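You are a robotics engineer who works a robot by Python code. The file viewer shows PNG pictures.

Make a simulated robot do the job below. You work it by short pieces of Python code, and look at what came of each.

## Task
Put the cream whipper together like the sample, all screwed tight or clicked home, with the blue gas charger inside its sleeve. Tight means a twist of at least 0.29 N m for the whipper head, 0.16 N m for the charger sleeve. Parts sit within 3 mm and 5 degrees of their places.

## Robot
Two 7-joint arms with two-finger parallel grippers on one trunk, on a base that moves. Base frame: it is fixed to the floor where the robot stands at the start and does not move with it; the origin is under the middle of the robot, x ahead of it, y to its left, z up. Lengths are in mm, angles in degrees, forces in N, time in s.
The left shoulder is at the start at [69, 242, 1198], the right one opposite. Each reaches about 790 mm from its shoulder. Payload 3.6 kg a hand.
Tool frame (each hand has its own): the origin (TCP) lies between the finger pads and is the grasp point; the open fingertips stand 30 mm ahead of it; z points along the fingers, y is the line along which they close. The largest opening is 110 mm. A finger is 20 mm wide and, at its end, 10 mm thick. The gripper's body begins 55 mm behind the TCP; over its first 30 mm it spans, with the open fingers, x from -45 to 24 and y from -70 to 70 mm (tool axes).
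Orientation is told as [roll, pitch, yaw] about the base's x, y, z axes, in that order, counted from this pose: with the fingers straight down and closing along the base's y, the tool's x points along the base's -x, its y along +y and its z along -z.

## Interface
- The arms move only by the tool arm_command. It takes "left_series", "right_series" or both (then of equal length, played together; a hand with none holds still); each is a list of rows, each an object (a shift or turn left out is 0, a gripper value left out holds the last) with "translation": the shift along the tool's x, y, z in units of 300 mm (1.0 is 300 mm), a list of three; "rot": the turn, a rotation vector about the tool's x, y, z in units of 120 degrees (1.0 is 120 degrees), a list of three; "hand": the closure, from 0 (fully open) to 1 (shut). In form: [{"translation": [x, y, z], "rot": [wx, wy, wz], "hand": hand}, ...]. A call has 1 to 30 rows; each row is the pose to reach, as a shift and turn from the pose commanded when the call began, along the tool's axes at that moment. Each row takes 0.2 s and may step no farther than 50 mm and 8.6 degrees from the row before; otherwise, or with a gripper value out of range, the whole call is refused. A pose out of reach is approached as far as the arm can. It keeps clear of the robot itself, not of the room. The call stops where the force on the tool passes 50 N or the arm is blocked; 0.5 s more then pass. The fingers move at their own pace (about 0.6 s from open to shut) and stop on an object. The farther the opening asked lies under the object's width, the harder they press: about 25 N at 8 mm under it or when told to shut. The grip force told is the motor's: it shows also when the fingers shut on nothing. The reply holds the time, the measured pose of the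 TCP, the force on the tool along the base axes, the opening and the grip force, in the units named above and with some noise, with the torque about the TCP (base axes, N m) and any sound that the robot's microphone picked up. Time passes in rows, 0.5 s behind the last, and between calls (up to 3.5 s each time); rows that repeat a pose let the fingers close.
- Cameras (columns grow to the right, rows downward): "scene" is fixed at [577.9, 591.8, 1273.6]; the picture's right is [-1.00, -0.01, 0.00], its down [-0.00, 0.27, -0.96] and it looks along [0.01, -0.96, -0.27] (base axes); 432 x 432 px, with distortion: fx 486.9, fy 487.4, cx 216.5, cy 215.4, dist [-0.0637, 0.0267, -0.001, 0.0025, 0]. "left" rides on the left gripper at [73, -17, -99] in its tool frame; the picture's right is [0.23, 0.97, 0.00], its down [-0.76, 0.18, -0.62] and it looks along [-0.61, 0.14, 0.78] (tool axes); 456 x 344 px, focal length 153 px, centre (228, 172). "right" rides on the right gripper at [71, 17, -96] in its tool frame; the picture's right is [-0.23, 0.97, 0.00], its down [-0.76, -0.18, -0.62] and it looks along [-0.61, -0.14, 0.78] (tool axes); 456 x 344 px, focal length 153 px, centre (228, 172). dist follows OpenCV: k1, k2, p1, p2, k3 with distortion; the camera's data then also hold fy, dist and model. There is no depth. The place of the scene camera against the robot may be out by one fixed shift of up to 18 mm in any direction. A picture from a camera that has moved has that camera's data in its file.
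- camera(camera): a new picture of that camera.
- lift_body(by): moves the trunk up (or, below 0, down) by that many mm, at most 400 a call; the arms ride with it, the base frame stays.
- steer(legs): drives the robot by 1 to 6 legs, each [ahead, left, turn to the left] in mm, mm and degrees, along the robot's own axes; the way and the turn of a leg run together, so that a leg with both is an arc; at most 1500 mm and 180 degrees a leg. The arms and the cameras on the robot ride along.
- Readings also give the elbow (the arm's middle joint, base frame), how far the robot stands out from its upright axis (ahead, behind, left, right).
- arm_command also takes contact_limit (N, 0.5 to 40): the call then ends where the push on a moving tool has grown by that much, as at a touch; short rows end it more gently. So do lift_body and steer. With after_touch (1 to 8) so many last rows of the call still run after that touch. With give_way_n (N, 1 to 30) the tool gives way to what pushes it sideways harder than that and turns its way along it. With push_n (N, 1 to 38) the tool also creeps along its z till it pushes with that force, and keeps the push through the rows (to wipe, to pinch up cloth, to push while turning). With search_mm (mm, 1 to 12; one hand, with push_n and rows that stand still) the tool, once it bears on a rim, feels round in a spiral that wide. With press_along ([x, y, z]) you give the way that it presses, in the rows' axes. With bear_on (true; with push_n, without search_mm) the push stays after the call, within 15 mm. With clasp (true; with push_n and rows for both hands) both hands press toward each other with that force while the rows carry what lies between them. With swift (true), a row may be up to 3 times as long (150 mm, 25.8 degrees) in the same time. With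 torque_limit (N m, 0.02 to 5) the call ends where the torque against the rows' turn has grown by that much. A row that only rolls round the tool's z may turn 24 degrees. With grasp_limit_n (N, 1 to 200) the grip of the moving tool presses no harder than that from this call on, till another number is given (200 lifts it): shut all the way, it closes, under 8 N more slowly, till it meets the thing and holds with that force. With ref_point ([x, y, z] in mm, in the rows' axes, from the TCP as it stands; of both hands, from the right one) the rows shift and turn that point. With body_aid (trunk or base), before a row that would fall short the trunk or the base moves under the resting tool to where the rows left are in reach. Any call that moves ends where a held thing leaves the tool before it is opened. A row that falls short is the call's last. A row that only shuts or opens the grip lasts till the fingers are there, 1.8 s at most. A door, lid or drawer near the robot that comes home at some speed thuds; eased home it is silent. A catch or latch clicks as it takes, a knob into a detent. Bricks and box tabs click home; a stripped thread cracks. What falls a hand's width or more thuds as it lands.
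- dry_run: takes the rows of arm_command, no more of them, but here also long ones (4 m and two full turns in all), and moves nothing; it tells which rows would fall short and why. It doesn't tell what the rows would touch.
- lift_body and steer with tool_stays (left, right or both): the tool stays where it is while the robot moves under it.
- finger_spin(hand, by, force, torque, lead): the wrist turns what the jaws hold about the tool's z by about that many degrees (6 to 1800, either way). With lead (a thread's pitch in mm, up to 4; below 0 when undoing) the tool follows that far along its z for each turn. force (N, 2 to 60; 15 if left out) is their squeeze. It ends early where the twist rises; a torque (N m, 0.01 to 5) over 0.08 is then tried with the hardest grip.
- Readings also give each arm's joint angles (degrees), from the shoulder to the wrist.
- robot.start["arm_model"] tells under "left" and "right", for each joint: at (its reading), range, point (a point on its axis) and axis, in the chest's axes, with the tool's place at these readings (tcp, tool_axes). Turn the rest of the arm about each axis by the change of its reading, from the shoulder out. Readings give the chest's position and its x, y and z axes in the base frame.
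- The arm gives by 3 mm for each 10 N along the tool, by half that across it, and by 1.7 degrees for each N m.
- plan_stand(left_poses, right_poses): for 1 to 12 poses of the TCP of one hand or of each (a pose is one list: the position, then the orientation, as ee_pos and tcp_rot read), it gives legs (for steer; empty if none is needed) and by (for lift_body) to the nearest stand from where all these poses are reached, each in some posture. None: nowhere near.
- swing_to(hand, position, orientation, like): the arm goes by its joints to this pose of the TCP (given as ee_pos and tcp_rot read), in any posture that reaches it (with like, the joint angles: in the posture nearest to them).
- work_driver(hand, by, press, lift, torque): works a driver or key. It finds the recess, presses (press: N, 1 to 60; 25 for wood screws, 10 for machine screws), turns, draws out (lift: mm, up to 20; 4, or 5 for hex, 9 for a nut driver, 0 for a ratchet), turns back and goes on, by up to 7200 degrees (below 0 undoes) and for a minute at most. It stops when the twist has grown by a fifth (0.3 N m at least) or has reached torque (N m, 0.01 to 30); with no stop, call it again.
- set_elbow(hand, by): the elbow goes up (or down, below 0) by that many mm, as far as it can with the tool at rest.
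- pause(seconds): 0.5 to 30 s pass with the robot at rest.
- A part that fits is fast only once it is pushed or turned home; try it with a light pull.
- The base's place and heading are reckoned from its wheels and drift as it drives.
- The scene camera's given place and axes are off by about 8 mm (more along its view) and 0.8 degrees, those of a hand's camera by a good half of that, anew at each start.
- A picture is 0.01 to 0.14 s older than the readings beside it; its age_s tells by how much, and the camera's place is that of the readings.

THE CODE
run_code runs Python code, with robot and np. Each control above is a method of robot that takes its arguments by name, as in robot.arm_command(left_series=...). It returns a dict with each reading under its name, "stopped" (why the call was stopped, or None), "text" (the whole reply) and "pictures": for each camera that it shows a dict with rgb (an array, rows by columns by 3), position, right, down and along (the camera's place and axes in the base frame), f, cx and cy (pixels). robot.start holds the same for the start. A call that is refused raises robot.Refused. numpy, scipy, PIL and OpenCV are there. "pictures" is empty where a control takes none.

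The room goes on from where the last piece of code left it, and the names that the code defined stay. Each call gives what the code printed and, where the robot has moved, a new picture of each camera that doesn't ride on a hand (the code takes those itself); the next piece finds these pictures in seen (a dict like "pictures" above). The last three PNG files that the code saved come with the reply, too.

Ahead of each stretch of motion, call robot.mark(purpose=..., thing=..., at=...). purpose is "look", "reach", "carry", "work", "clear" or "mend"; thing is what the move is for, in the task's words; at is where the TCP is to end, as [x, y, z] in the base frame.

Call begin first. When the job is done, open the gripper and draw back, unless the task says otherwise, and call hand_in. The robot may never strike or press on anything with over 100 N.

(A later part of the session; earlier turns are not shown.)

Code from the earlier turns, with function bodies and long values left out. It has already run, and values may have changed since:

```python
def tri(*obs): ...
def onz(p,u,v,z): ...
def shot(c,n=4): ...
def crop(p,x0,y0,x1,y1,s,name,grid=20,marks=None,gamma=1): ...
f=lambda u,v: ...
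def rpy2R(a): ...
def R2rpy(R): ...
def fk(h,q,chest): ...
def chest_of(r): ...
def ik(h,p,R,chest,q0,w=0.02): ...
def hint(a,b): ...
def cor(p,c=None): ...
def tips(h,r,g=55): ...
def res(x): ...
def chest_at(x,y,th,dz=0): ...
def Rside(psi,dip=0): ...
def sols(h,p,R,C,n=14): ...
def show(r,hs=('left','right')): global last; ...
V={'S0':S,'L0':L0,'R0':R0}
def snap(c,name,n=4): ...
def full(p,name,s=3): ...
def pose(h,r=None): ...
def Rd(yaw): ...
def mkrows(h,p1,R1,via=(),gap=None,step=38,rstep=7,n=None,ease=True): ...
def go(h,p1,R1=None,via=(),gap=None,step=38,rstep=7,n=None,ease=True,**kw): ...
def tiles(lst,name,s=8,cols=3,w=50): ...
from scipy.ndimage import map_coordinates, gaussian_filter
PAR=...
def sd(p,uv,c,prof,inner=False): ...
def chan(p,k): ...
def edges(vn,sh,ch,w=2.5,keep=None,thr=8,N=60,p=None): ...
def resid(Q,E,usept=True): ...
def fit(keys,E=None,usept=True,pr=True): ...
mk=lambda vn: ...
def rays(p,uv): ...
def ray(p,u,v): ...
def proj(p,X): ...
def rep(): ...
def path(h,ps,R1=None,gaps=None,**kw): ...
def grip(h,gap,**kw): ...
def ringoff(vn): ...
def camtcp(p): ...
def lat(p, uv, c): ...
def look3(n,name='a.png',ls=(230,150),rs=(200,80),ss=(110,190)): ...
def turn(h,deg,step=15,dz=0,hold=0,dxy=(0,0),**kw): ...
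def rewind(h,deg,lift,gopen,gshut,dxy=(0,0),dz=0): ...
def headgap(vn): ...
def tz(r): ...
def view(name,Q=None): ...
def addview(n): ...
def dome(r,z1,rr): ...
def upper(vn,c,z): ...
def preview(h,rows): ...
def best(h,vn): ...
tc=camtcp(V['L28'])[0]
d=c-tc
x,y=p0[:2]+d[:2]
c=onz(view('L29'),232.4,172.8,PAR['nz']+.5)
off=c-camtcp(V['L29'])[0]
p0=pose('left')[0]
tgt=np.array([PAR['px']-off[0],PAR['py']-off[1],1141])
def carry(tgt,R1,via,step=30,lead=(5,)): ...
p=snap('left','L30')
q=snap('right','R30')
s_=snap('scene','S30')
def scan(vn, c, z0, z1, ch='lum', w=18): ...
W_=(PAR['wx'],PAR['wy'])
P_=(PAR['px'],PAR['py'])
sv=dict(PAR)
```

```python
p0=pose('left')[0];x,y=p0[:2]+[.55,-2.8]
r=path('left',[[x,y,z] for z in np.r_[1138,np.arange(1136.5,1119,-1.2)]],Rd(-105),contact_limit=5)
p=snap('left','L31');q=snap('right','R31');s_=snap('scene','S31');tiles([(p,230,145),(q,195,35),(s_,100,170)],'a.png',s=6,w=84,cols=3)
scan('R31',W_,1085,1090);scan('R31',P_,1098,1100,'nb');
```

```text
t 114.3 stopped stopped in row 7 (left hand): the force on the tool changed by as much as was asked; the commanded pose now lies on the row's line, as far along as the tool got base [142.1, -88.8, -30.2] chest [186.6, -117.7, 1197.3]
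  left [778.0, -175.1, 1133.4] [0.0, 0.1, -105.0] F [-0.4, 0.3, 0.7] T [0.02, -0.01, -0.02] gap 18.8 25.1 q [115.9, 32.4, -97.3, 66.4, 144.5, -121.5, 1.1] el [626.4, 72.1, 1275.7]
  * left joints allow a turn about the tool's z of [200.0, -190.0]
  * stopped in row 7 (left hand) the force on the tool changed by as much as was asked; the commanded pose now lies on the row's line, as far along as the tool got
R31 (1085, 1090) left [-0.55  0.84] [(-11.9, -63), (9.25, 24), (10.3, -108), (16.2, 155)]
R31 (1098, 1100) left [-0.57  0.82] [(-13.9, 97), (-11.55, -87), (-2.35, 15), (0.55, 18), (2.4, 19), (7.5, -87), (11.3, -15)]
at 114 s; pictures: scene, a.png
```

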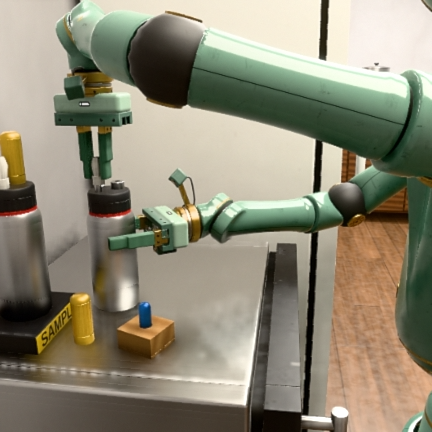

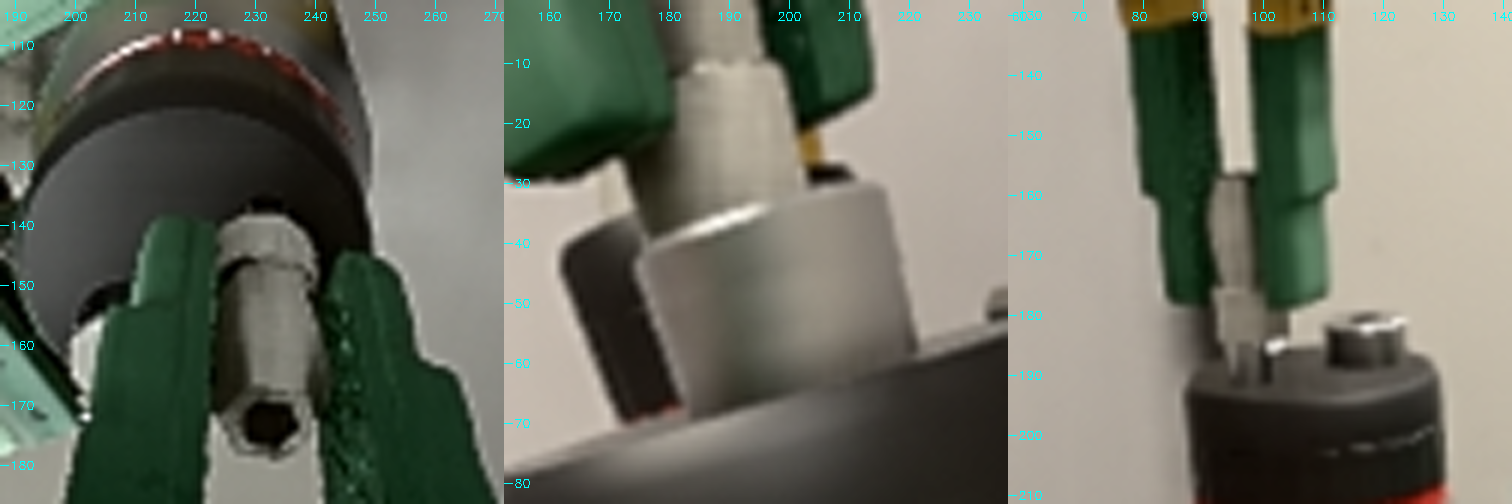

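```python
p0=pose('left')[0];x,y=p0[:2]+[-.3,1.7]
r=path('left',[[x,y,z] for z in np.r_[1134.4,1134,np.arange(1133,1120,-1.)]],contact_limit=6)
p=snap('left','L32');q=snap('right','R32');s_=snap('scene','S32');tiles([(p,230,145),(q,195,35),(s_,100,170)],'a.png',s=6,w=84,cols=3)
scan('R32',W_,1085,1090);scan('R32',P_,1098,1100,'nb');
```

```text
t 117.5 stopped stopped in row 14 (left hand): the force on the tool changed by as much as was asked; the commanded pose now lies on the row's line, as far along as the tool got base [142.1, -88.8, -30.2] chest [186.7, -117.7, 1197.2]
  left [778.1, -174.1, 1127.0] [0.0, 0.1, -105.0] F [0.6, 0.3, -0.6] T [0.02, 0.0, 0.03] gap 18.3 24.2 q [115.1, 32.9, -97.1, 67.3, 143.5, -120.6, 0.9] el [627.8, 71.1, 1272.0]
  * left joints allow a turn about the tool's z of [200.0, -190.0]
  * stopped in row 14 (left hand) the force on the tool changed by as much as was asked; the commanded pose now lies on the row's line, as far along as the tool got
R32 (1085, 1090) left [-0.55  0.84] [(-11.85, -61), (10.35, -105), (16.2, 153)]
R32 (1098, 1100) left [-0.57  0.82] [(-14.45, 18), (-12.8, 19), (-9.95, -65), (-6.2, 15), (-4.0, 26), (0.8, 23)]
at 118 s; pictures: scene, a.png
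```

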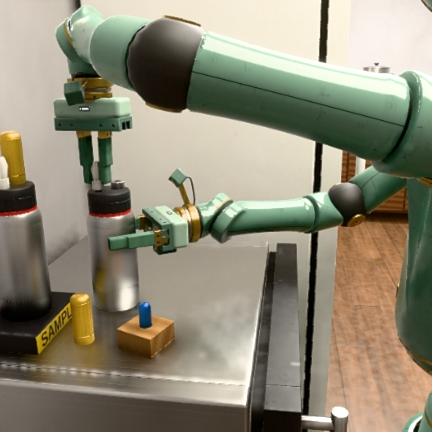

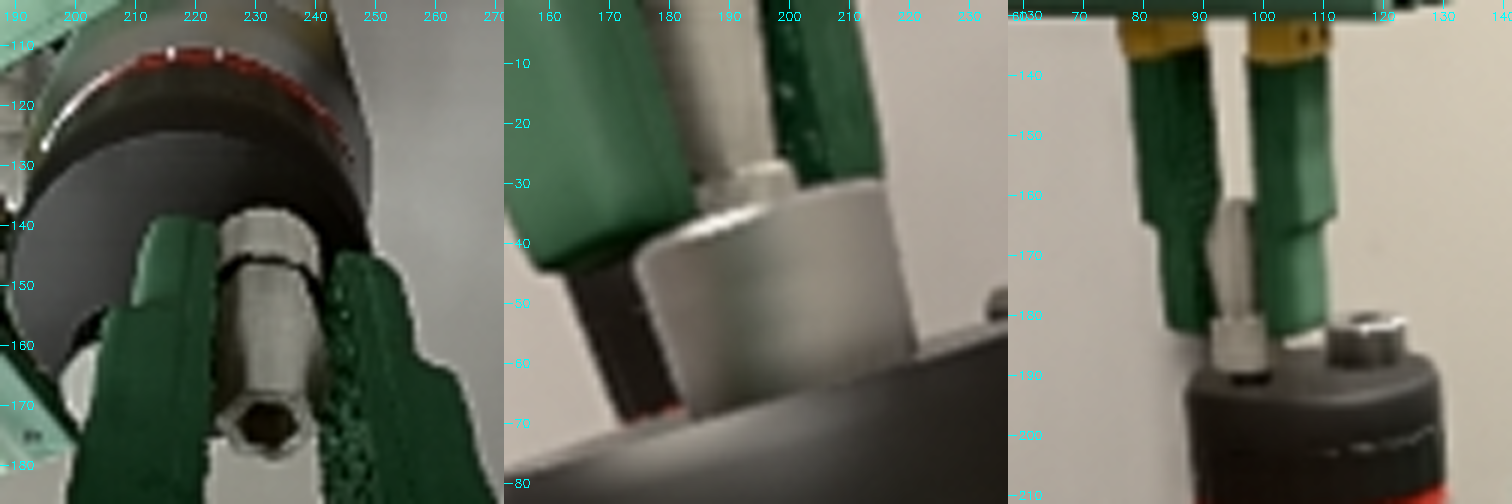

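```python
robot.mark(purpose='work',thing='white nozzle',at=[778,-173.5,1122])
p0=pose('left')[0];x,y=p0[:2]+[0,.7]
r=path('left',[[x,y,z] for z in np.arange(1125.5,1112,-1.2)],contact_limit=22)
print([l for l in r['text'].split('\n') if 'click' in l or 'sound' in l or 'heard' in l])
p=snap('left','L33');q=snap('right','R33');s_=snap('scene','S33');tiles([(p,230,145),(q,195,45),(s_,100,170)],'a.png',s=6,w=84,cols=3)
```

```text
t 120.2 stopped None base [142.1, -88.8, -30.2] chest [187.0, -116.6, 1197.5]
  left [777.5, -173.6, 1121.4] [0.6, -0.3, -105.0] F [3.1, -0.4, 18.3] T [-0.08, -0.02, -0.02] gap 18.4 25.3 q [114.3, 33.7, -96.6, 68.5, 142.0, -119.3, 0.6] el [629.4, 74.5, 1266.8]
  * left joints allow a turn about the tool's z of [200.0, -190.0]
  * heard snap
['heard: snap']
at 120 s; pictures: scene, a.png
```

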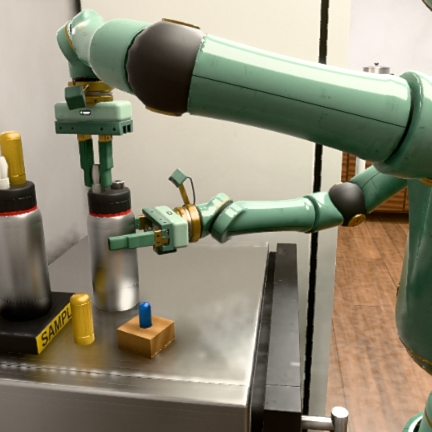

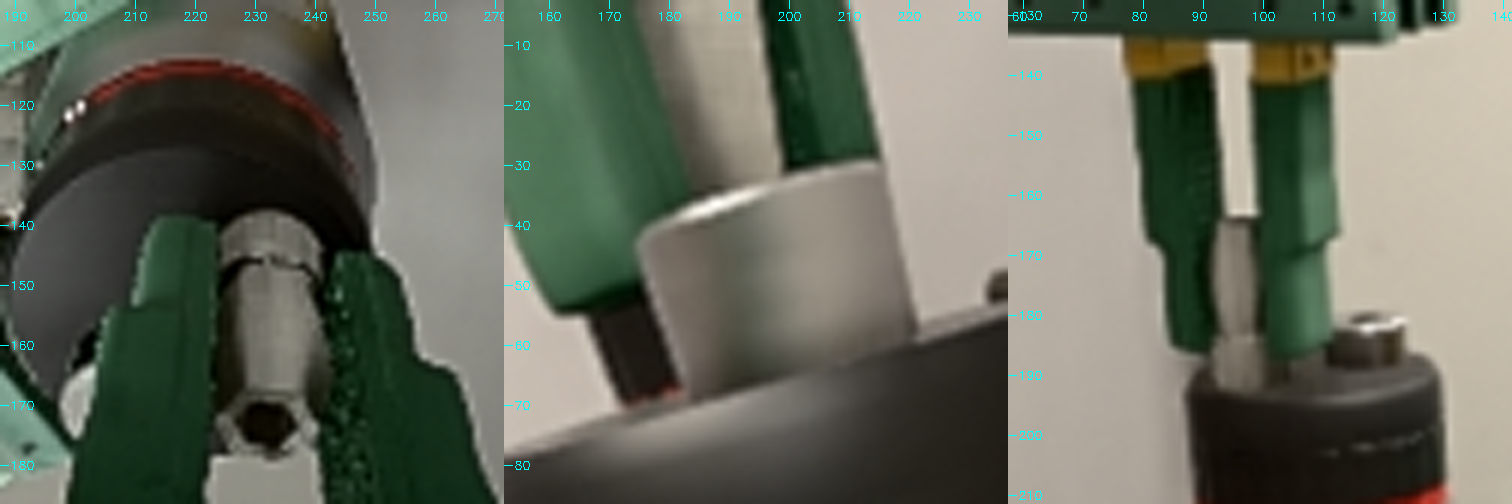

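```python
p0=pose('left')[0]
r=path('left',[p0+[0,0,z] for z in(4,7.5,9,10.2,10.2,10.2)])
s_=snap('scene','S34');tiles([(V['S33'],100,175),(s_,100,175),(V['S1'],20,170)],'a.png',s=7,w=64,cols=3)
```

```text
t 121.4 stopped None base [142.1, -88.8, -30.2] chest [187.7, -117.7, 1197.7]
  left [777.9, -173.8, 1121.3] [0.1, 0.0, -105.1] F [0.1, 0.7, 0.1] T [-0.03, 0.03, -0.01] gap 18.4 24.9 q [114.5, 33.4, -96.8, 68.0, 142.7, -120.0, 0.9] el [629.7, 75.5, 1268.8]
  * left_mean force [0.57, 0.72, -0.27]
  * right_mean force [-0.04, -0.19, 0.07]
  * left joints allow a turn about the tool's z of [200.0, -190.0]
at 121 s; pictures: scene, a.png
```

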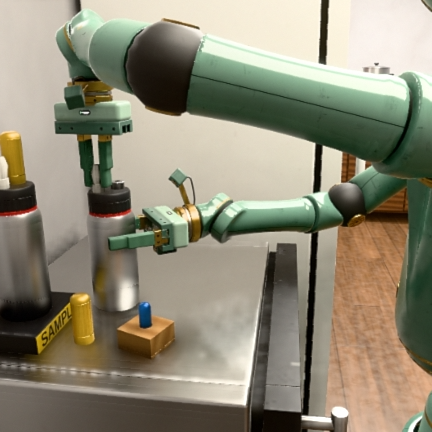

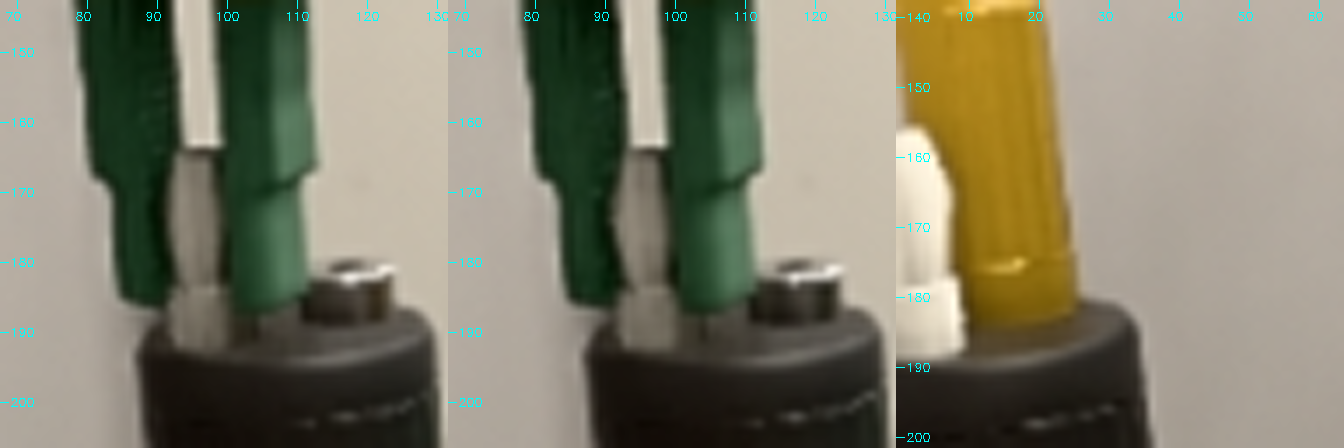

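```python
p0=pose('left')[0]
r=path('left',[p0+[0,0,z] for z in(1.2,2.4,2.4,2.4)])
s_=snap('scene','S35');tiles([(V['S33'],100,175),(s_,100,175)],'a.png',s=7,w=64,cols=2)
```

```text
t 122.6 stopped None base [142.1, -88.8, -30.2] chest [188.2, -117.8, 1197.7]
  left [777.4, -173.3, 1121.3] [0.1, 0.0, -105.1] F [1.0, 0.6, -7.3] T [0.0, -0.03, -0.03] gap 18.4 24.9 q [114.5, 33.3, -96.9, 68.0, 142.8, -120.1, 1.0] el [629.7, 75.5, 1268.8]
  * left_mean force [1.04, -0.14, -7.3]
  * right_mean force [-1.27, -0.18, -0.34]
  * left joints allow a turn about the tool's z of [200.0, -190.0]
at 123 s; pictures: scene, a.png
```

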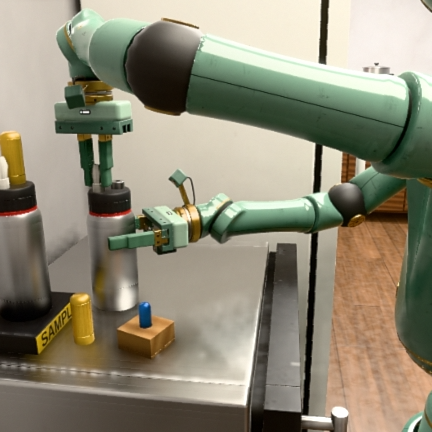

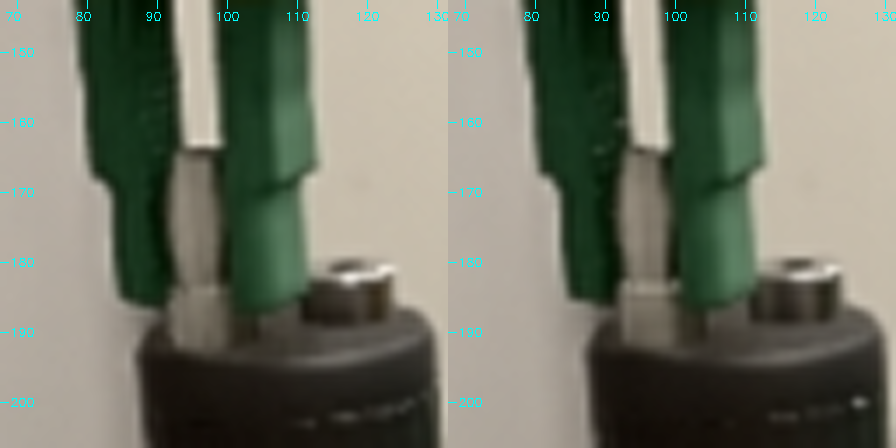

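```python
robot.mark(purpose='clear',thing='white nozzle',at=[777,-173,1175])
p0=pose('left')[0]
r=path('left',[p0+[0,0,-2]]*2,gaps=[34,34])
assert r['left_finger_gap']>26
cx,cy=PAR['cx'],PAR['cy'];p0=pose('left')[0]
robot.mark(purpose='reach',thing='blue gas charger',at=[cx,cy,953])
r=go('left',[cx,cy,975],Rd(-90),via=[[p0[0],p0[1],1225],[p0[0],p0[1],1235],[cx,cy+10,1230],[cx,cy,1120],[cx,cy,1060]],step=36)
p=snap('left','L36');q=snap('right','R36');s_=snap('scene','S36');tiles([(p,230,145),(q,195,45),(s_,145,305),(s_,105,180)],'a.png',s=7,w=84,cols=2)
sv=dict(PAR)
for it in range(2):fit(['cx','cy'],[edges('L36','chg','nr',keep=upper('L36',(cx,cy),922))],False)
dC=np.array([PAR['cx'],PAR['cy']])-camtcp(p)[0][:2];PAR.update(sv);print(dC,best('left','L36'))
```

```text
t 123.2 stopped None base [142.1, -88.8, -30.2] chest [188.0, -117.7, 1197.7]
  left [776.6, -173.3, 1122.2] [0.0, 0.0, -105.1] F [0.5, 0.8, 0.5] T [-0.01, 0.03, 0.02] gap 34.4 0.1 q [114.6, 33.3, -96.8, 67.9, 142.9, -120.2, 1.0] el [629.7, 75.5, 1268.8]
  * left joints allow a turn about the tool's z of [200.0, -190.0]
t 126.4 stopped None base [142.1, -88.8, -30.2] chest [187.4, -117.6, 1197.7]
  left [693.4, -45.5, 974.1] [-0.1, 0.1, -90.1] F [0.6, 0.2, -0.7] T [0.01, 0.02, 0.0] gap 34.4 0.1 q [103.6, 63.2, -102.5, 110.6, 120.2, -98.9, 17.8] el [602.6, 227.6, 1204.5]
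  * left joints allow a turn about the tool's z of [200.0, -160.0]
cost 23.4 cx=693.83(0.11) cy=-43.83(0.16)
cost 23.8 cx=693.83(0.11) cy=-43.81(0.18)
[-0.60398326  0.7751772 ] [693.56720298 -45.24122275 974.30953684]
at 126 s; pictures: scene, a.png
```

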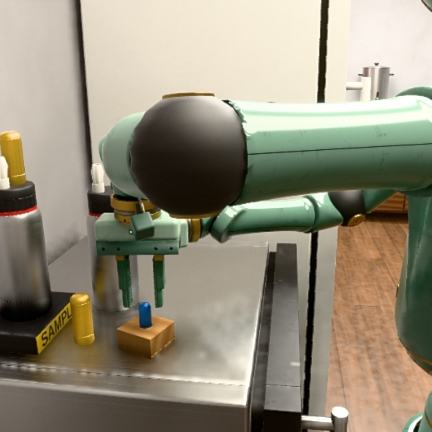

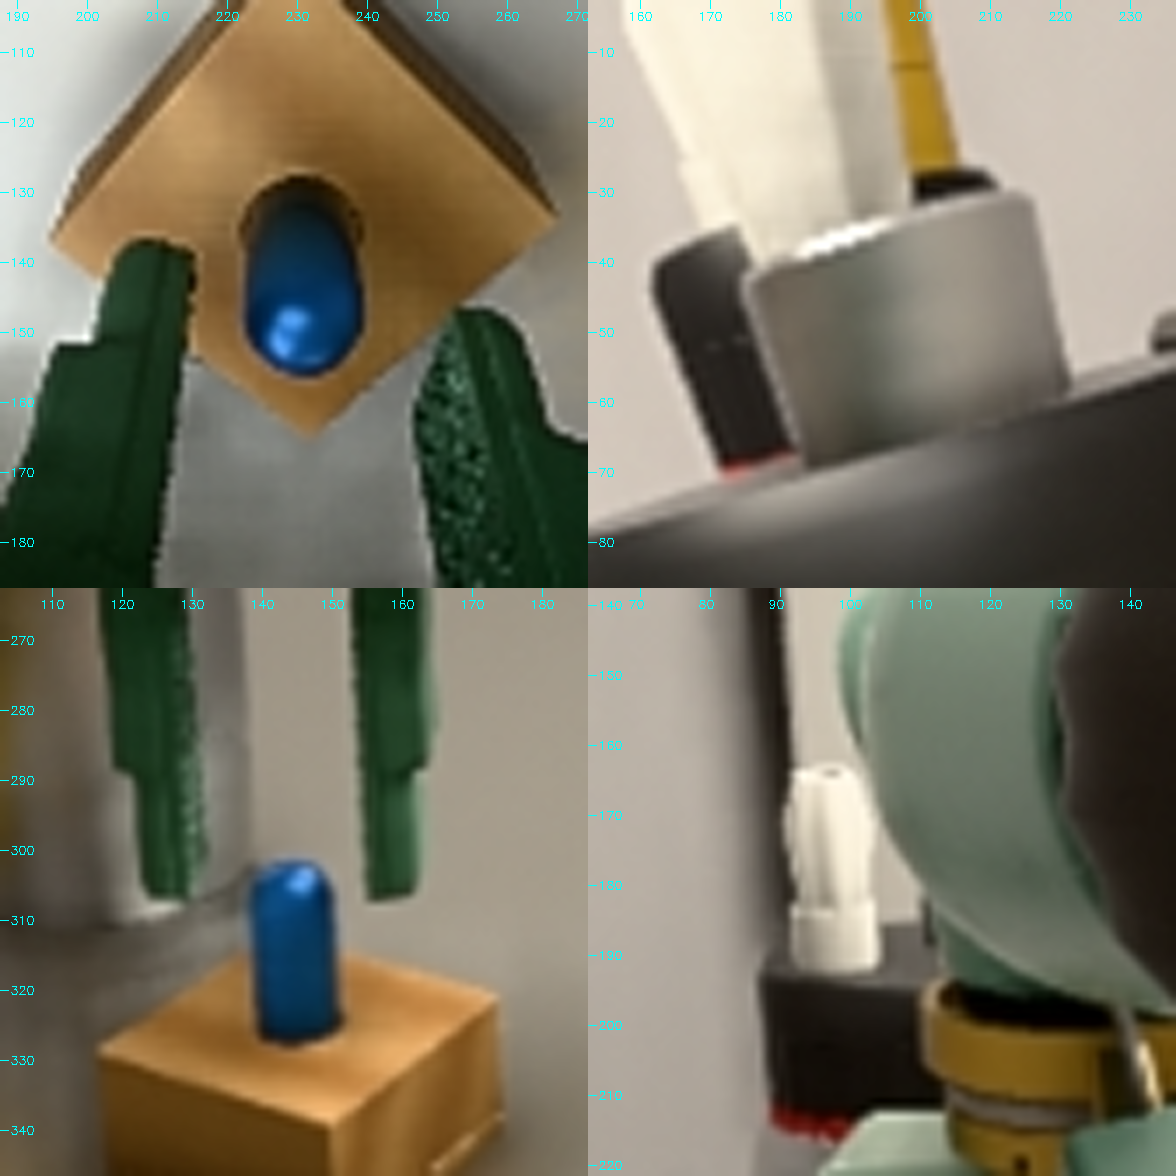

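```python
print('block top',tri((view('L36'),231.5,165),(view('L9'),395,195) if 0 else (view('L11'),335,153.5)),tri((view('L36'),194.5,136.5),(view('S1'),173.8,321.5)))
p0=pose('left')[0];x,y=p0[:2]+[-.4,.4]
r=path('left',[[x,y,z] for z in[964,954,950,950]],Rd(-90),gaps=[28]*4)
assert r['stopped'] is None and abs(r['left_contact_force'][2])<4
r=grip('left',0,grasp_limit_n=40);snap('left','L37')
assert 14<r['left_finger_gap']<20
robot.mark(purpose='carry',thing='blue gas charger',at=[PAR['wx'],PAR['wy'],1150])
p0=pose('left')[0]
r=path('left',[p0+[0,0,z] for z in(3,8,16,26,38,52)])
p=snap('left','L38');q=snap('right','R38');s_=snap('scene','S38');tiles([(V['L37'],230,150),(p,230,150),(s_,142,300)],'a.png',s=7,w=76,cols=3)
```

```text
block top (array([704.2, -84.1, 911.6]), [0.4, 0.4]) (array([653.2, -53.7, 913.2]), [0.4, 0.4])
t 127.4 stopped None base [142.1, -88.8, -30.2] chest [187.5, -117.6, 1197.9]
  left [693.0, -45.8, 950.2] [0.3, -0.1, -89.7] F [-0.3, -0.7, 0.2] T [-0.01, 0.04, 0.02] gap 28.6 0.0 q [101.8, 62.9, -104.8, 110.3, 115.5, -93.9, 16.6] el [605.0, 224.2, 1195.8]
  * left joints allow a turn about the tool's z of [190.0, -160.0]
t 128.0 stopped None base [142.1, -88.8, -30.2] chest [187.5, -117.6, 1197.9]
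  left [692.7, -45.8, 950.3] [0.3, -0.1, -89.6] F [-0.2, 0.7, -0.1] T [0.0, 0.03, 0.01] gap 16.3 25.0 q [101.8, 62.9, -104.8, 110.4, 115.6, -93.9, 16.6] el [599.1, 226.1, 1198.8]
  * left_mean force [0.07, 0.02, 0.05]
  * right_mean force [0.27, -0.17, 0.07]
  * left joints allow a turn about the tool's z of [190.0, -160.0]
t 129.8 stopped None base [142.1, -88.8, -30.2] chest [187.6, -117.6, 1197.9]
  left [692.1, -46.2, 1002.3] [0.3, -0.1, -89.6] F [-0.6, 0.0, 0.7] T [-0.04, 0.01, 0.01] gap 16.5 25.0 q [108.6, 63.6, -103.3, 111.6, 124.4, -102.0, 19.9] el [601.0, 228.1, 1215.3]
  * left joints allow a turn about the tool's z of [200.0, -160.0]
at 130 s; pictures: scene, a.png
```

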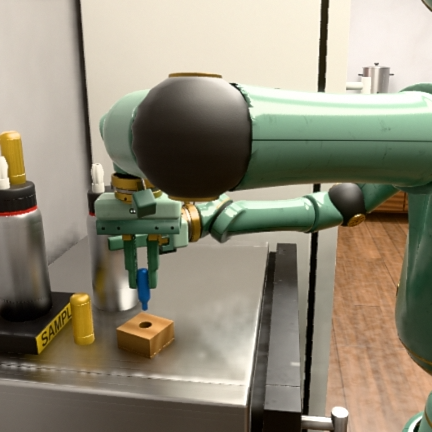

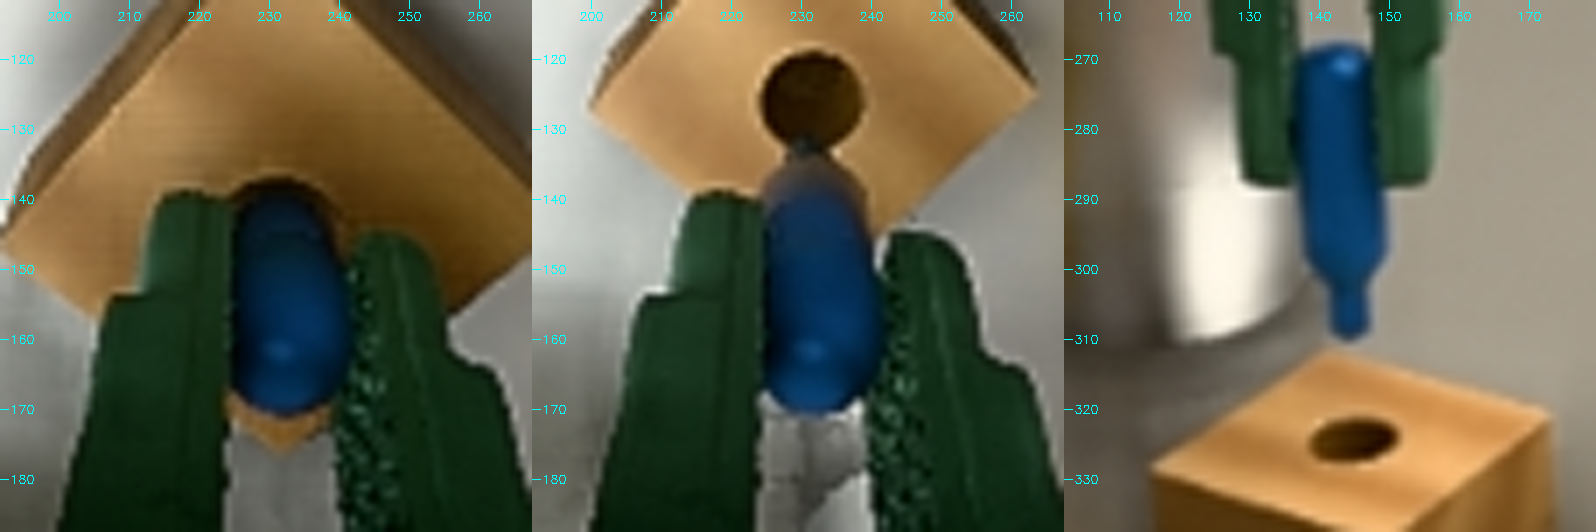

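```python
p0=pose('left')[0]
print([(z,proj(view('S38'),[p0[0],p0[1]+3,z])[0].round(1)) for z in(935,937,939)])
wx,wy=PAR['wx']+.3,PAR['wy']-.6
rows=mkrows('left',[wx,wy,1185],Rd(-90),[[p0[0],p0[1],1130],[705,-80,1235],[wx,wy,1245]],step=30)
Ra=pose('left')[1]
rows+=[{'translation':(Ra.T@(np.array([wx,wy,z])-p0)/300).tolist(),'rot':rows[-1]['rot']} for z in(1175,1169,1166,1164.5)]
r=robot.arm_command(left_series=rows);show(r,('left',))
p=snap('left','L39');q=snap('right','R39');s_=snap('scene','S39');tiles([(p,230,140),(q,195,35),(s_,110,165)],'a.png',s=7,w=76,cols=3)
scan('R39',W_,1085,1090);scan('R39',W_,1101,1104,'nr');scan('S39',W_,1088,1091);scan('S39',W_,1103,1108,'nr');scan('S39',W_,1120,1128,'nr');
```

```text
[(935, array([145.3, 311.8])), (937, array([145.3, 310.5])), (939, array([145.2, 309.3]))]
t 133.6 stopped None base [142.1, -88.8, -30.2] chest [187.6, -117.6, 1197.9]
  left [752.8, -195.4, 1165.8] [-0.2, -0.1, -90.1] F [-0.1, 0.0, -0.1] T [0.01, -0.02, -0.01] gap 16.5 25.4 q [120.6, 29.1, -99.7, 66.5, 150.5, -123.3, 20.3] el [618.7, 58.4, 1301.3]
  * left joints allow a turn about the tool's z of [220.0, -170.0]
R39 (1085, 1090) left [-0.55  0.84] [(-11.9, -64), (9.2, 26), (10.25, -108), (16.15, 162)]
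R39 (1101, 1104) left [-0.55  0.84] [(-7.5, 49), (-5.05, 132), (2.75, -157), (11.2, 32)]
S39 (1088, 1091) left [0.98 0.2 ] [(-9.8, -42), (-0.25, 20), (1.95, -27), (5.8, 11), (9.15, -12), (11.75, 40)]
S39 (1103, 1108) left [0.98 0.2 ] [(-1.05, 73), (6.9, -85)]
S39 (1120, 1128) left [0.98 0.2 ] [(-5.45, 63), (11.35, -63)]
at 134 s; pictures: scene, a.png
```

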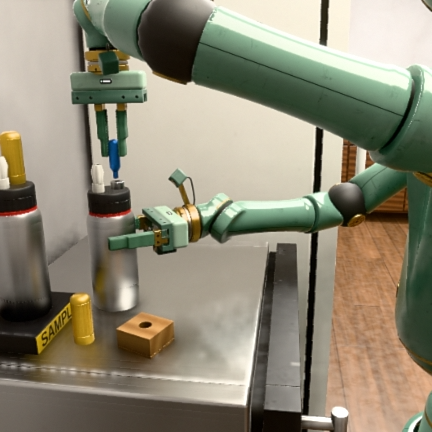

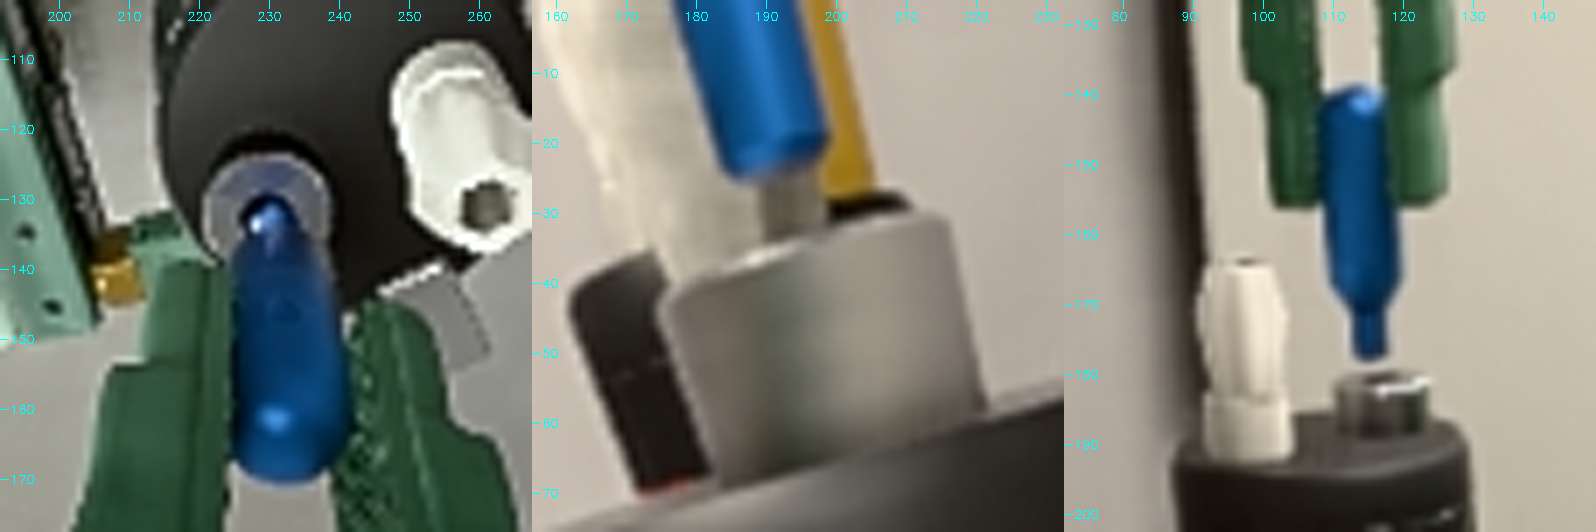

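```python
p0=pose('left')[0]
r=path('left',[p0+[-1.4,-.3,z] for z in(-1,-2,-3,-4,-4.3)],contact_limit=4)
p=snap('left','L40');q=snap('right','R40');s_=snap('scene','S40');tiles([(p,230,135),(q,195,35),(s_,115,175)],'a.png',s=10,w=50,cols=3)
scan('R40',W_,1085,1090);scan('R40',W_,1097,1101,'nr');scan('S40',W_,1088,1091);scan('S40',W_,1100,1104,'nr');scan('L40',W_,1091.5,1093.5);scan('L40',W_,1108,1114,'blue');
```

```text
t 134.8 stopped None base [142.1, -88.8, -30.2] chest [187.6, -117.7, 1197.9]
  left [751.6, -196.5, 1161.0] [-0.2, 0.0, -90.1] F [-0.9, -1.2, -0.4] T [0.02, 0.0, 0.01] gap 16.5 25.2 q [120.3, 29.4, -99.6, 67.4, 150.0, -122.7, 20.6] el [621.9, 57.3, 1298.6]
  * left joints allow a turn about the tool's z of [220.0, -170.0]
R40 (1085, 1090) left [-0.55  0.84] [(-11.9, -63), (10.25, -108), (16.15, 157)]
R40 (1097, 1101) left [-0.55  0.84] [(-7.5, 51), (-4.05, 133), (3.7, -140)]
S40 (1088, 1091) left [0.98 0.2 ] [(-9.8, -43), (-0.25, 20), (1.9, -28), (5.45, 10), (8.65, -17), (11.65, 50)]
S40 (1100, 1104) left [0.98 0.2 ] [(-2.85, 50), (5.25, -62)]
L40 (1091.5, 1093.5) left [0.97 0.23] [(-16.25, 16), (-14.5, 26), (-12.9, -65), (-9.45, 100), (-7.9, -38), (-3.75, -20), (-2.3, 101), (-0.8, -62), (1.45, -41), (3.4, -29), (5.8, 51), (8.1, -31), (11.75, 32), (13.3, -83)]
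L40 (1108, 1114) left [0.97 0.23] [(-17.65, 11), (-4.65, 16), (9.25, -17)]
at 135 s; pictures: scene, a.png
```

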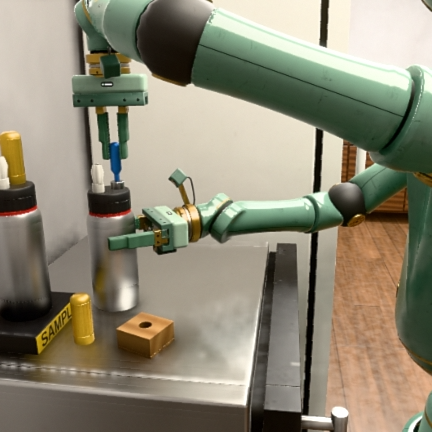

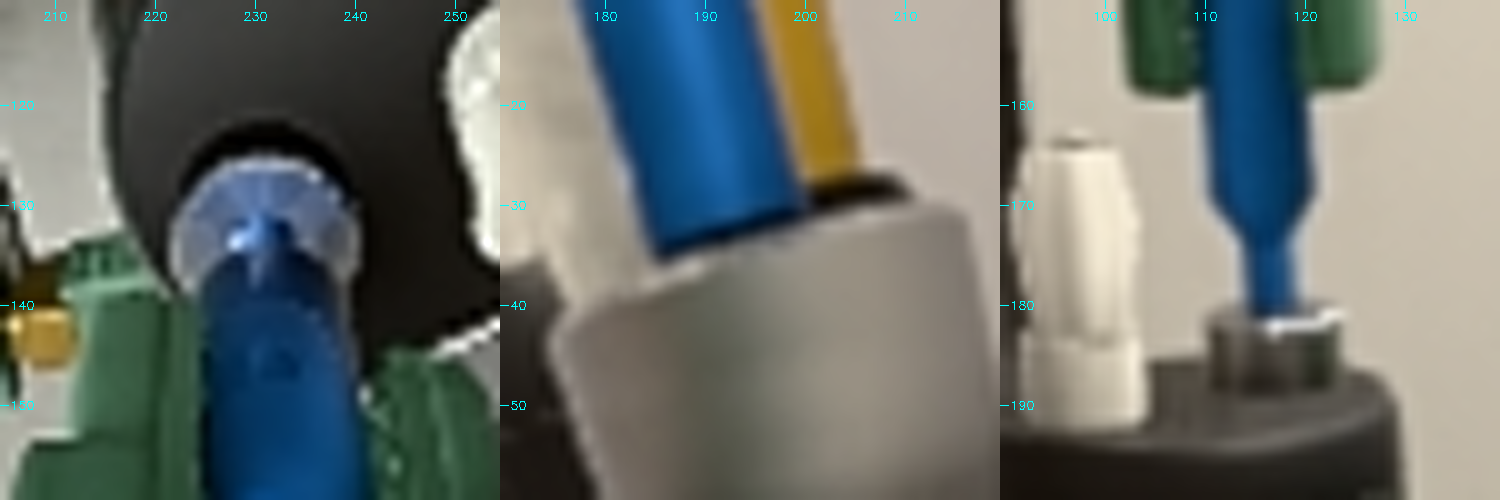

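```python
p0=pose('left')[0]
r=path('left',[p0+[-.1,-.6,z] for z in np.r_[-.2,-.7,np.arange(-1.5,-17,-1.)]],contact_limit=5)
p=snap('left','L41');q=snap('right','R41');s_=snap('scene','S41');tiles([(p,230,140),(q,195,35),(s_,110,170)],'a.png',s=7,w=76,cols=3)
scan('R41',W_,1094,1097,'nr');scan('S41',W_,1108,1114,'nr');
```

```text
t 137.9 stopped stopped in row 13 (left hand): the force on the tool changed by as much as was asked; the commanded pose now lies on the row's line, as far along as the tool got base [142.1, -88.7, -30.2] chest [187.6, -117.7, 1197.9]
  left [751.1, -196.6, 1152.9] [-0.3, -0.2, -90.1] F [-0.4, -0.3, -1.5] T [-0.03, 0.09, 0.04] gap 16.5 25.1 q [119.4, 29.8, -99.3, 68.1, 148.8, -121.6, 20.2] el [622.1, 58.6, 1293.9]
  * left joints allow a turn about the tool's z of [220.0, -170.0]
  * stopped in row 13 (left hand) the force on the tool changed by as much as was asked; the commanded pose now lies on the row's line, as far along as the tool got
R41 (1094, 1097) left [-0.55  0.84] [(-7.5, 63), (-5.05, 86), (3.0, -118), (6.85, -24), (7.7, -25), (8.65, 20)]
S41 (1108, 1114) left [0.98 0.2 ] [(-7.6, 79), (9.7, -61)]
at 138 s; pictures: scene, a.png
```

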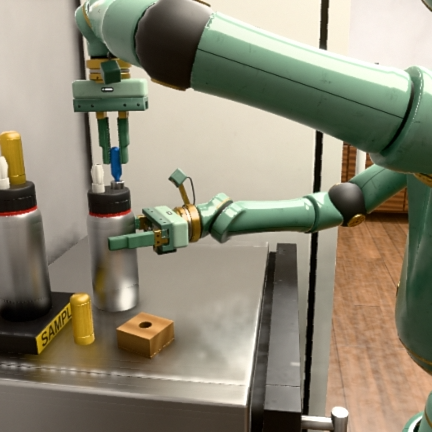

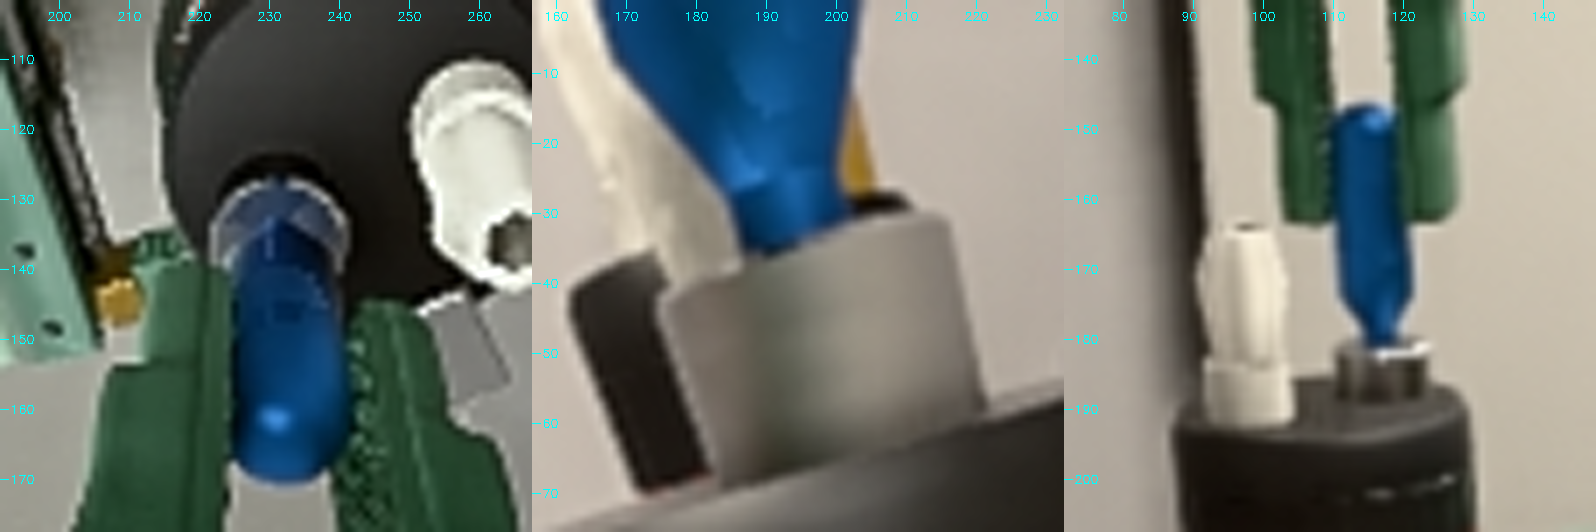

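```python
robot.mark(purpose='work',thing='blue gas charger',at=[751,-196.6,1151])
p0=pose('left')[0]
r=path('left',[p0+[0,0,z] for z in np.arange(-1.5,-11,-1.2)],contact_limit=14)
p=snap('left','L42');q=snap('right','R42');s_=snap('scene','S42');tiles([(p,230,140),(q,195,35),(s_,110,170)],'a.png',s=7,w=76,cols=3)
```

```text
t 139.7 stopped None base [142.1, -88.8, -30.2] chest [186.5, -117.5, 1196.3]
  left [751.0, -196.3, 1148.2] [-0.3, -0.3, -90.1] F [-0.9, -0.3, 9.7] T [-0.01, 0.08, 0.02] gap 16.5 25.1 q [118.7, 30.1, -99.0, 68.6, 147.8, -120.8, 20.0] el [625.9, 60.8, 1290.3]
  * left joints allow a turn about the tool's z of [220.0, -170.0]
  * heard snap
at 140 s; pictures: scene, a.png
```

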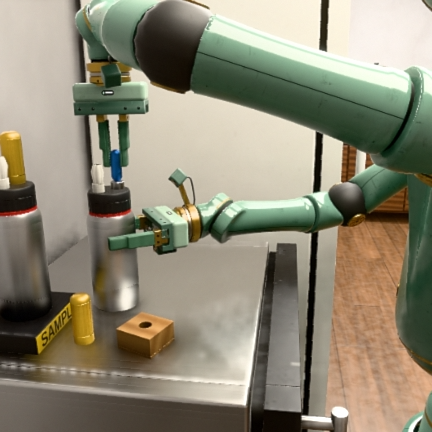

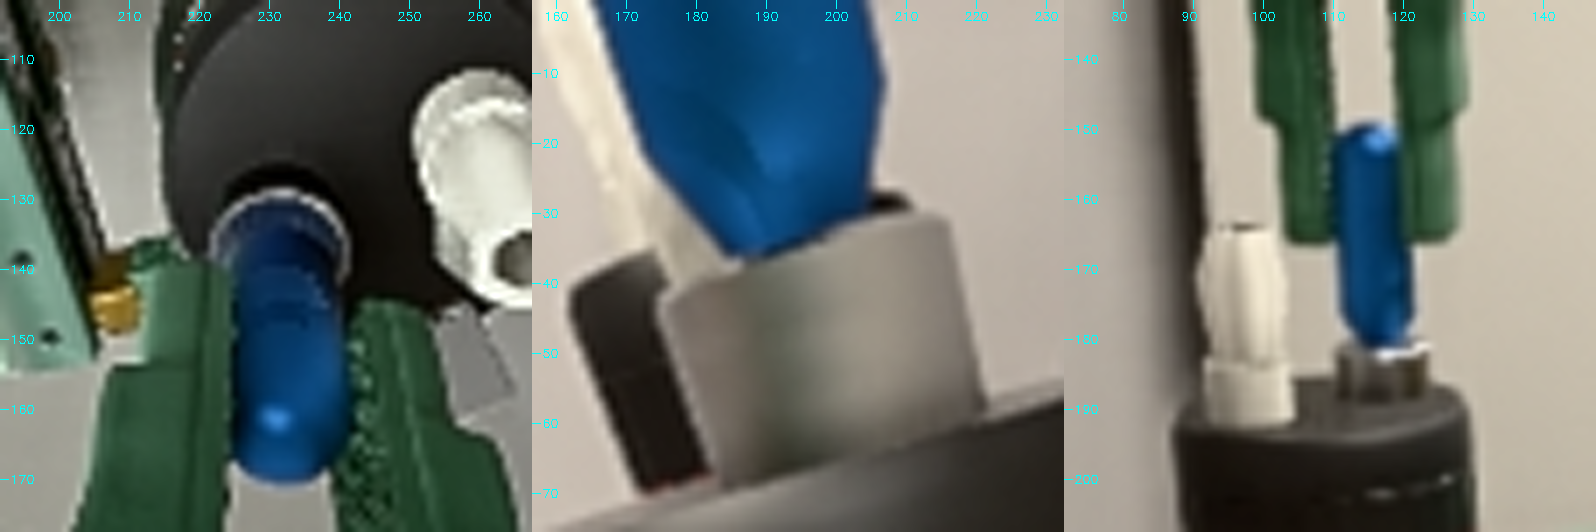

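```python
p0=pose('left')[0]
r=path('left',[p0+[0,0,z] for z in(3,5,6.3,6.3,6.3)])
if r['left_mean force'][2]>-1.5 and r['left_ee_pos'][2]<1150:
    p0=pose('left')[0];r=path('left',[p0+[0,0,1.2]]*3)
q=snap('right','R43');tiles([(V['R42'],195,35),(q,195,35)],'a.png',s=7,w=64,cols=2)
```

```text
t 140.8 stopped None base [142.1, -88.8, -30.2] chest [186.1, -117.7, 1198.0]
  left [751.1, -196.5, 1148.2] [-0.3, -0.2, -90.0] F [0.1, 0.0, -3.1] T [-0.01, 0.01, 0.02] gap 16.5 24.4 q [118.9, 30.0, -99.1, 68.7, 148.1, -121.0, 20.2] el [624.1, 57.7, 1290.8]
  * left_mean force [-0.53, -0.59, -3.41]
  * right_mean force [-0.22, 0.69, -0.13]
  * left joints allow a turn about the tool's z of [220.0, -170.0]
at 141 s; pictures: scene, a.png
```

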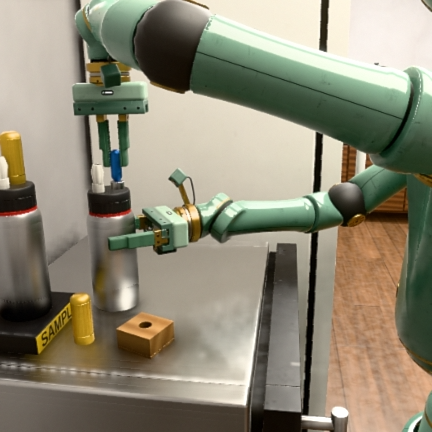

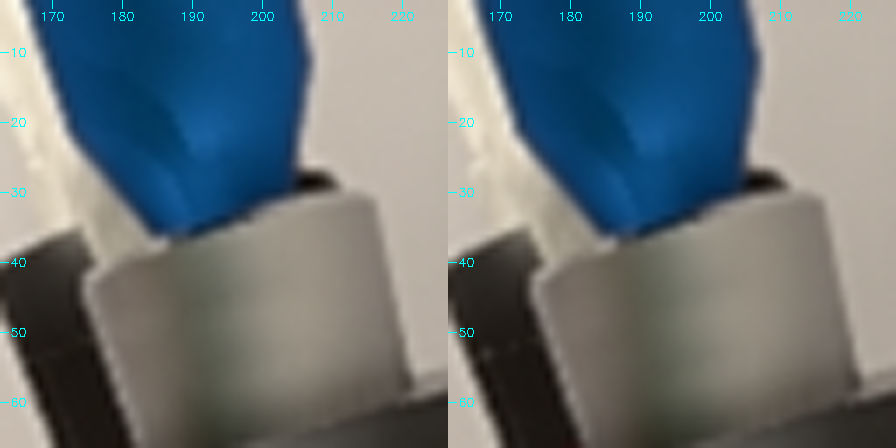

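```python
robot.mark(purpose='clear',thing='blue gas charger',at=[751,-196,1195])
p0=pose('left')[0]
r=path('left',[p0+[0,0,-1]]*2,gaps=[32,32])
assert r['left_finger_gap']>24
ex,ey=PAR['ex'],PAR['ey']+.7;p0=pose('left')[0]
robot.mark(purpose='reach',thing='charger sleeve',at=[ex,ey,960])
rows=mkrows('left',[ex,ey,985],Rd(-35),via=[[p0[0],p0[1],1240],[p0[0]-5,p0[1]+10,1260],[ex-20,ey+10,1260],[ex,ey,1150],[ex,ey,1080]],step=34)
for row in rows[2:]:row['hand']=1-46/110
preview('left',rows)
r=robot.arm_command(left_series=rows);show(r)
p=snap('left','L44');q=snap('right','R44');s_=snap('scene','S44');tiles([(p,230,145),(q,195,45),(s_,80,300)],'a.png',s=6,w=84,cols=3)
sv=dict(PAR)
for it in range(2):fit(['ex','ey'],[edges('L44','slv','yel')],False)
dE=np.array([PAR['ex'],PAR['ey']])-camtcp(p)[0][:2];PAR.update(sv);print(dE,best('left','L44'))
```

```text
t 141.4 stopped None base [142.1, -88.8, -30.2] chest [186.0, -117.7, 1198.1]
  left [751.1, -195.8, 1148.7] [-0.3, -0.2, -90.0] F [-0.3, -0.1, 0.1] T [-0.01, -0.03, 0.0] gap 32.4 0.1 q [118.9, 30.1, -99.1, 68.8, 148.1, -121.1, 20.2] el [622.2, 59.1, 1291.6]
  * left joints allow a turn about the tool's z of [220.0, -170.0]
[ 751. -195. 1169.] -87.0 [ 121.   29. -100.   66.  151. -123.   23.] [ 618.   56. 1304.] 0.0
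[ 751. -193. 1190.] -84.0 [ 124.   28. -102.   64.  155. -126.   26.] [ 613.   53. 1316.] 0.0
[ 751. -186. 1212.] -81.0 [ 127.   28. -103.   62.  158. -128.   29.] [ 607.   55. 1329.] 0.0
[ 754. -167. 1229.] -78.0 [ 130.   29. -105.   62.  161. -130.   32.] [ 603.   67. 1339.] 0.0
[ 759. -139. 1232.] -74.0 [ 132.   34. -107.   65.  162. -131.   35.] [ 603.   91. 1341.] 0.0
[ 766. -111. 1219.] -69.0 [ 132.   38. -108.   69.  160. -129.   37.] [ 604.  117. 1334.] 0.0
[ 773.  -89. 1196.] -65.0 [ 131.   43. -108.   74.  156. -126.   39.] [ 606.  139. 1321.] 0.0
[ 779.  -74. 1167.] -60.0 [ 128.   47. -109.   77.  151. -122.   41.] [ 609.  155. 1306.] 0.0
[ 783.  -65. 1136.] -56.0 [ 126.   49. -109.   80.  146. -117.   42.] [ 611.  165. 1291.] 0.0
[ 786.  -61. 1105.] -51.0 [ 123.   51. -110.   81.  142. -112.   44.] [ 614.  171. 1278.] 0.0
[ 788.  -59. 1076.] -47.0 [ 120.   52. -110.   83.  138. -108.   46.] [ 616.  174. 1266.] 0.0
[ 789.  -58. 1050.] -44.0 [ 117.   52. -111.   83.  135. -103.   48.] [ 618.  175. 1256.] 0.0
[ 790.  -58. 1027.] -41.0 [ 115.   52. -112.   84.  132. -100.   50.] [ 620.  174. 1246.] 0.0
[ 790.  -58. 1005.] -38.0 [ 112.   52. -112.   84.  129.  -96.   51.] [ 621.  173. 1238.] 0.0
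[790. -58. 985.] -35.0 [ 110.   52. -113.   84.  127.  -93.   53.] [ 623.  172. 1230.] 0.0
t 144.9 stopped None base [142.1, -88.8, -30.2] chest [185.7, -117.6, 1198.1]
  left [790.3, -58.7, 984.6] [0.0, 0.0, -35.5] F [0.4, 0.2, -0.1] T [-0.02, 0.01, 0.0] gap 46.7 0.0 q [110.1, 51.9, -112.2, 83.8, 127.0, -93.9, 52.8] el [624.3, 169.9, 1231.9]
  right [750.5, -190.5, 1004.2] [9.0, 89.5, -146.5] F [-0.3, -0.2, 0.2] T [-0.07, 0.08, 0.09] gap 78.5 25.5 q [54.8, -8.0, -61.8, 66.0, 8.2, -9.6, -146.7] el [315.1, -395.5, 996.2]
  * left joints allow a turn about the tool's z of [240.0, -130.0]
cost 34.1 ex=788.57(0.21) ey=-55.94(0.15)
cost 30.4 ex=788.62(0.22) ey=-55.85(0.13)
[-1.92254678  1.86985343] [789.9847603  -58.35776424 985.0532963 ]
at 145 s; pictures: scene, a.png
```

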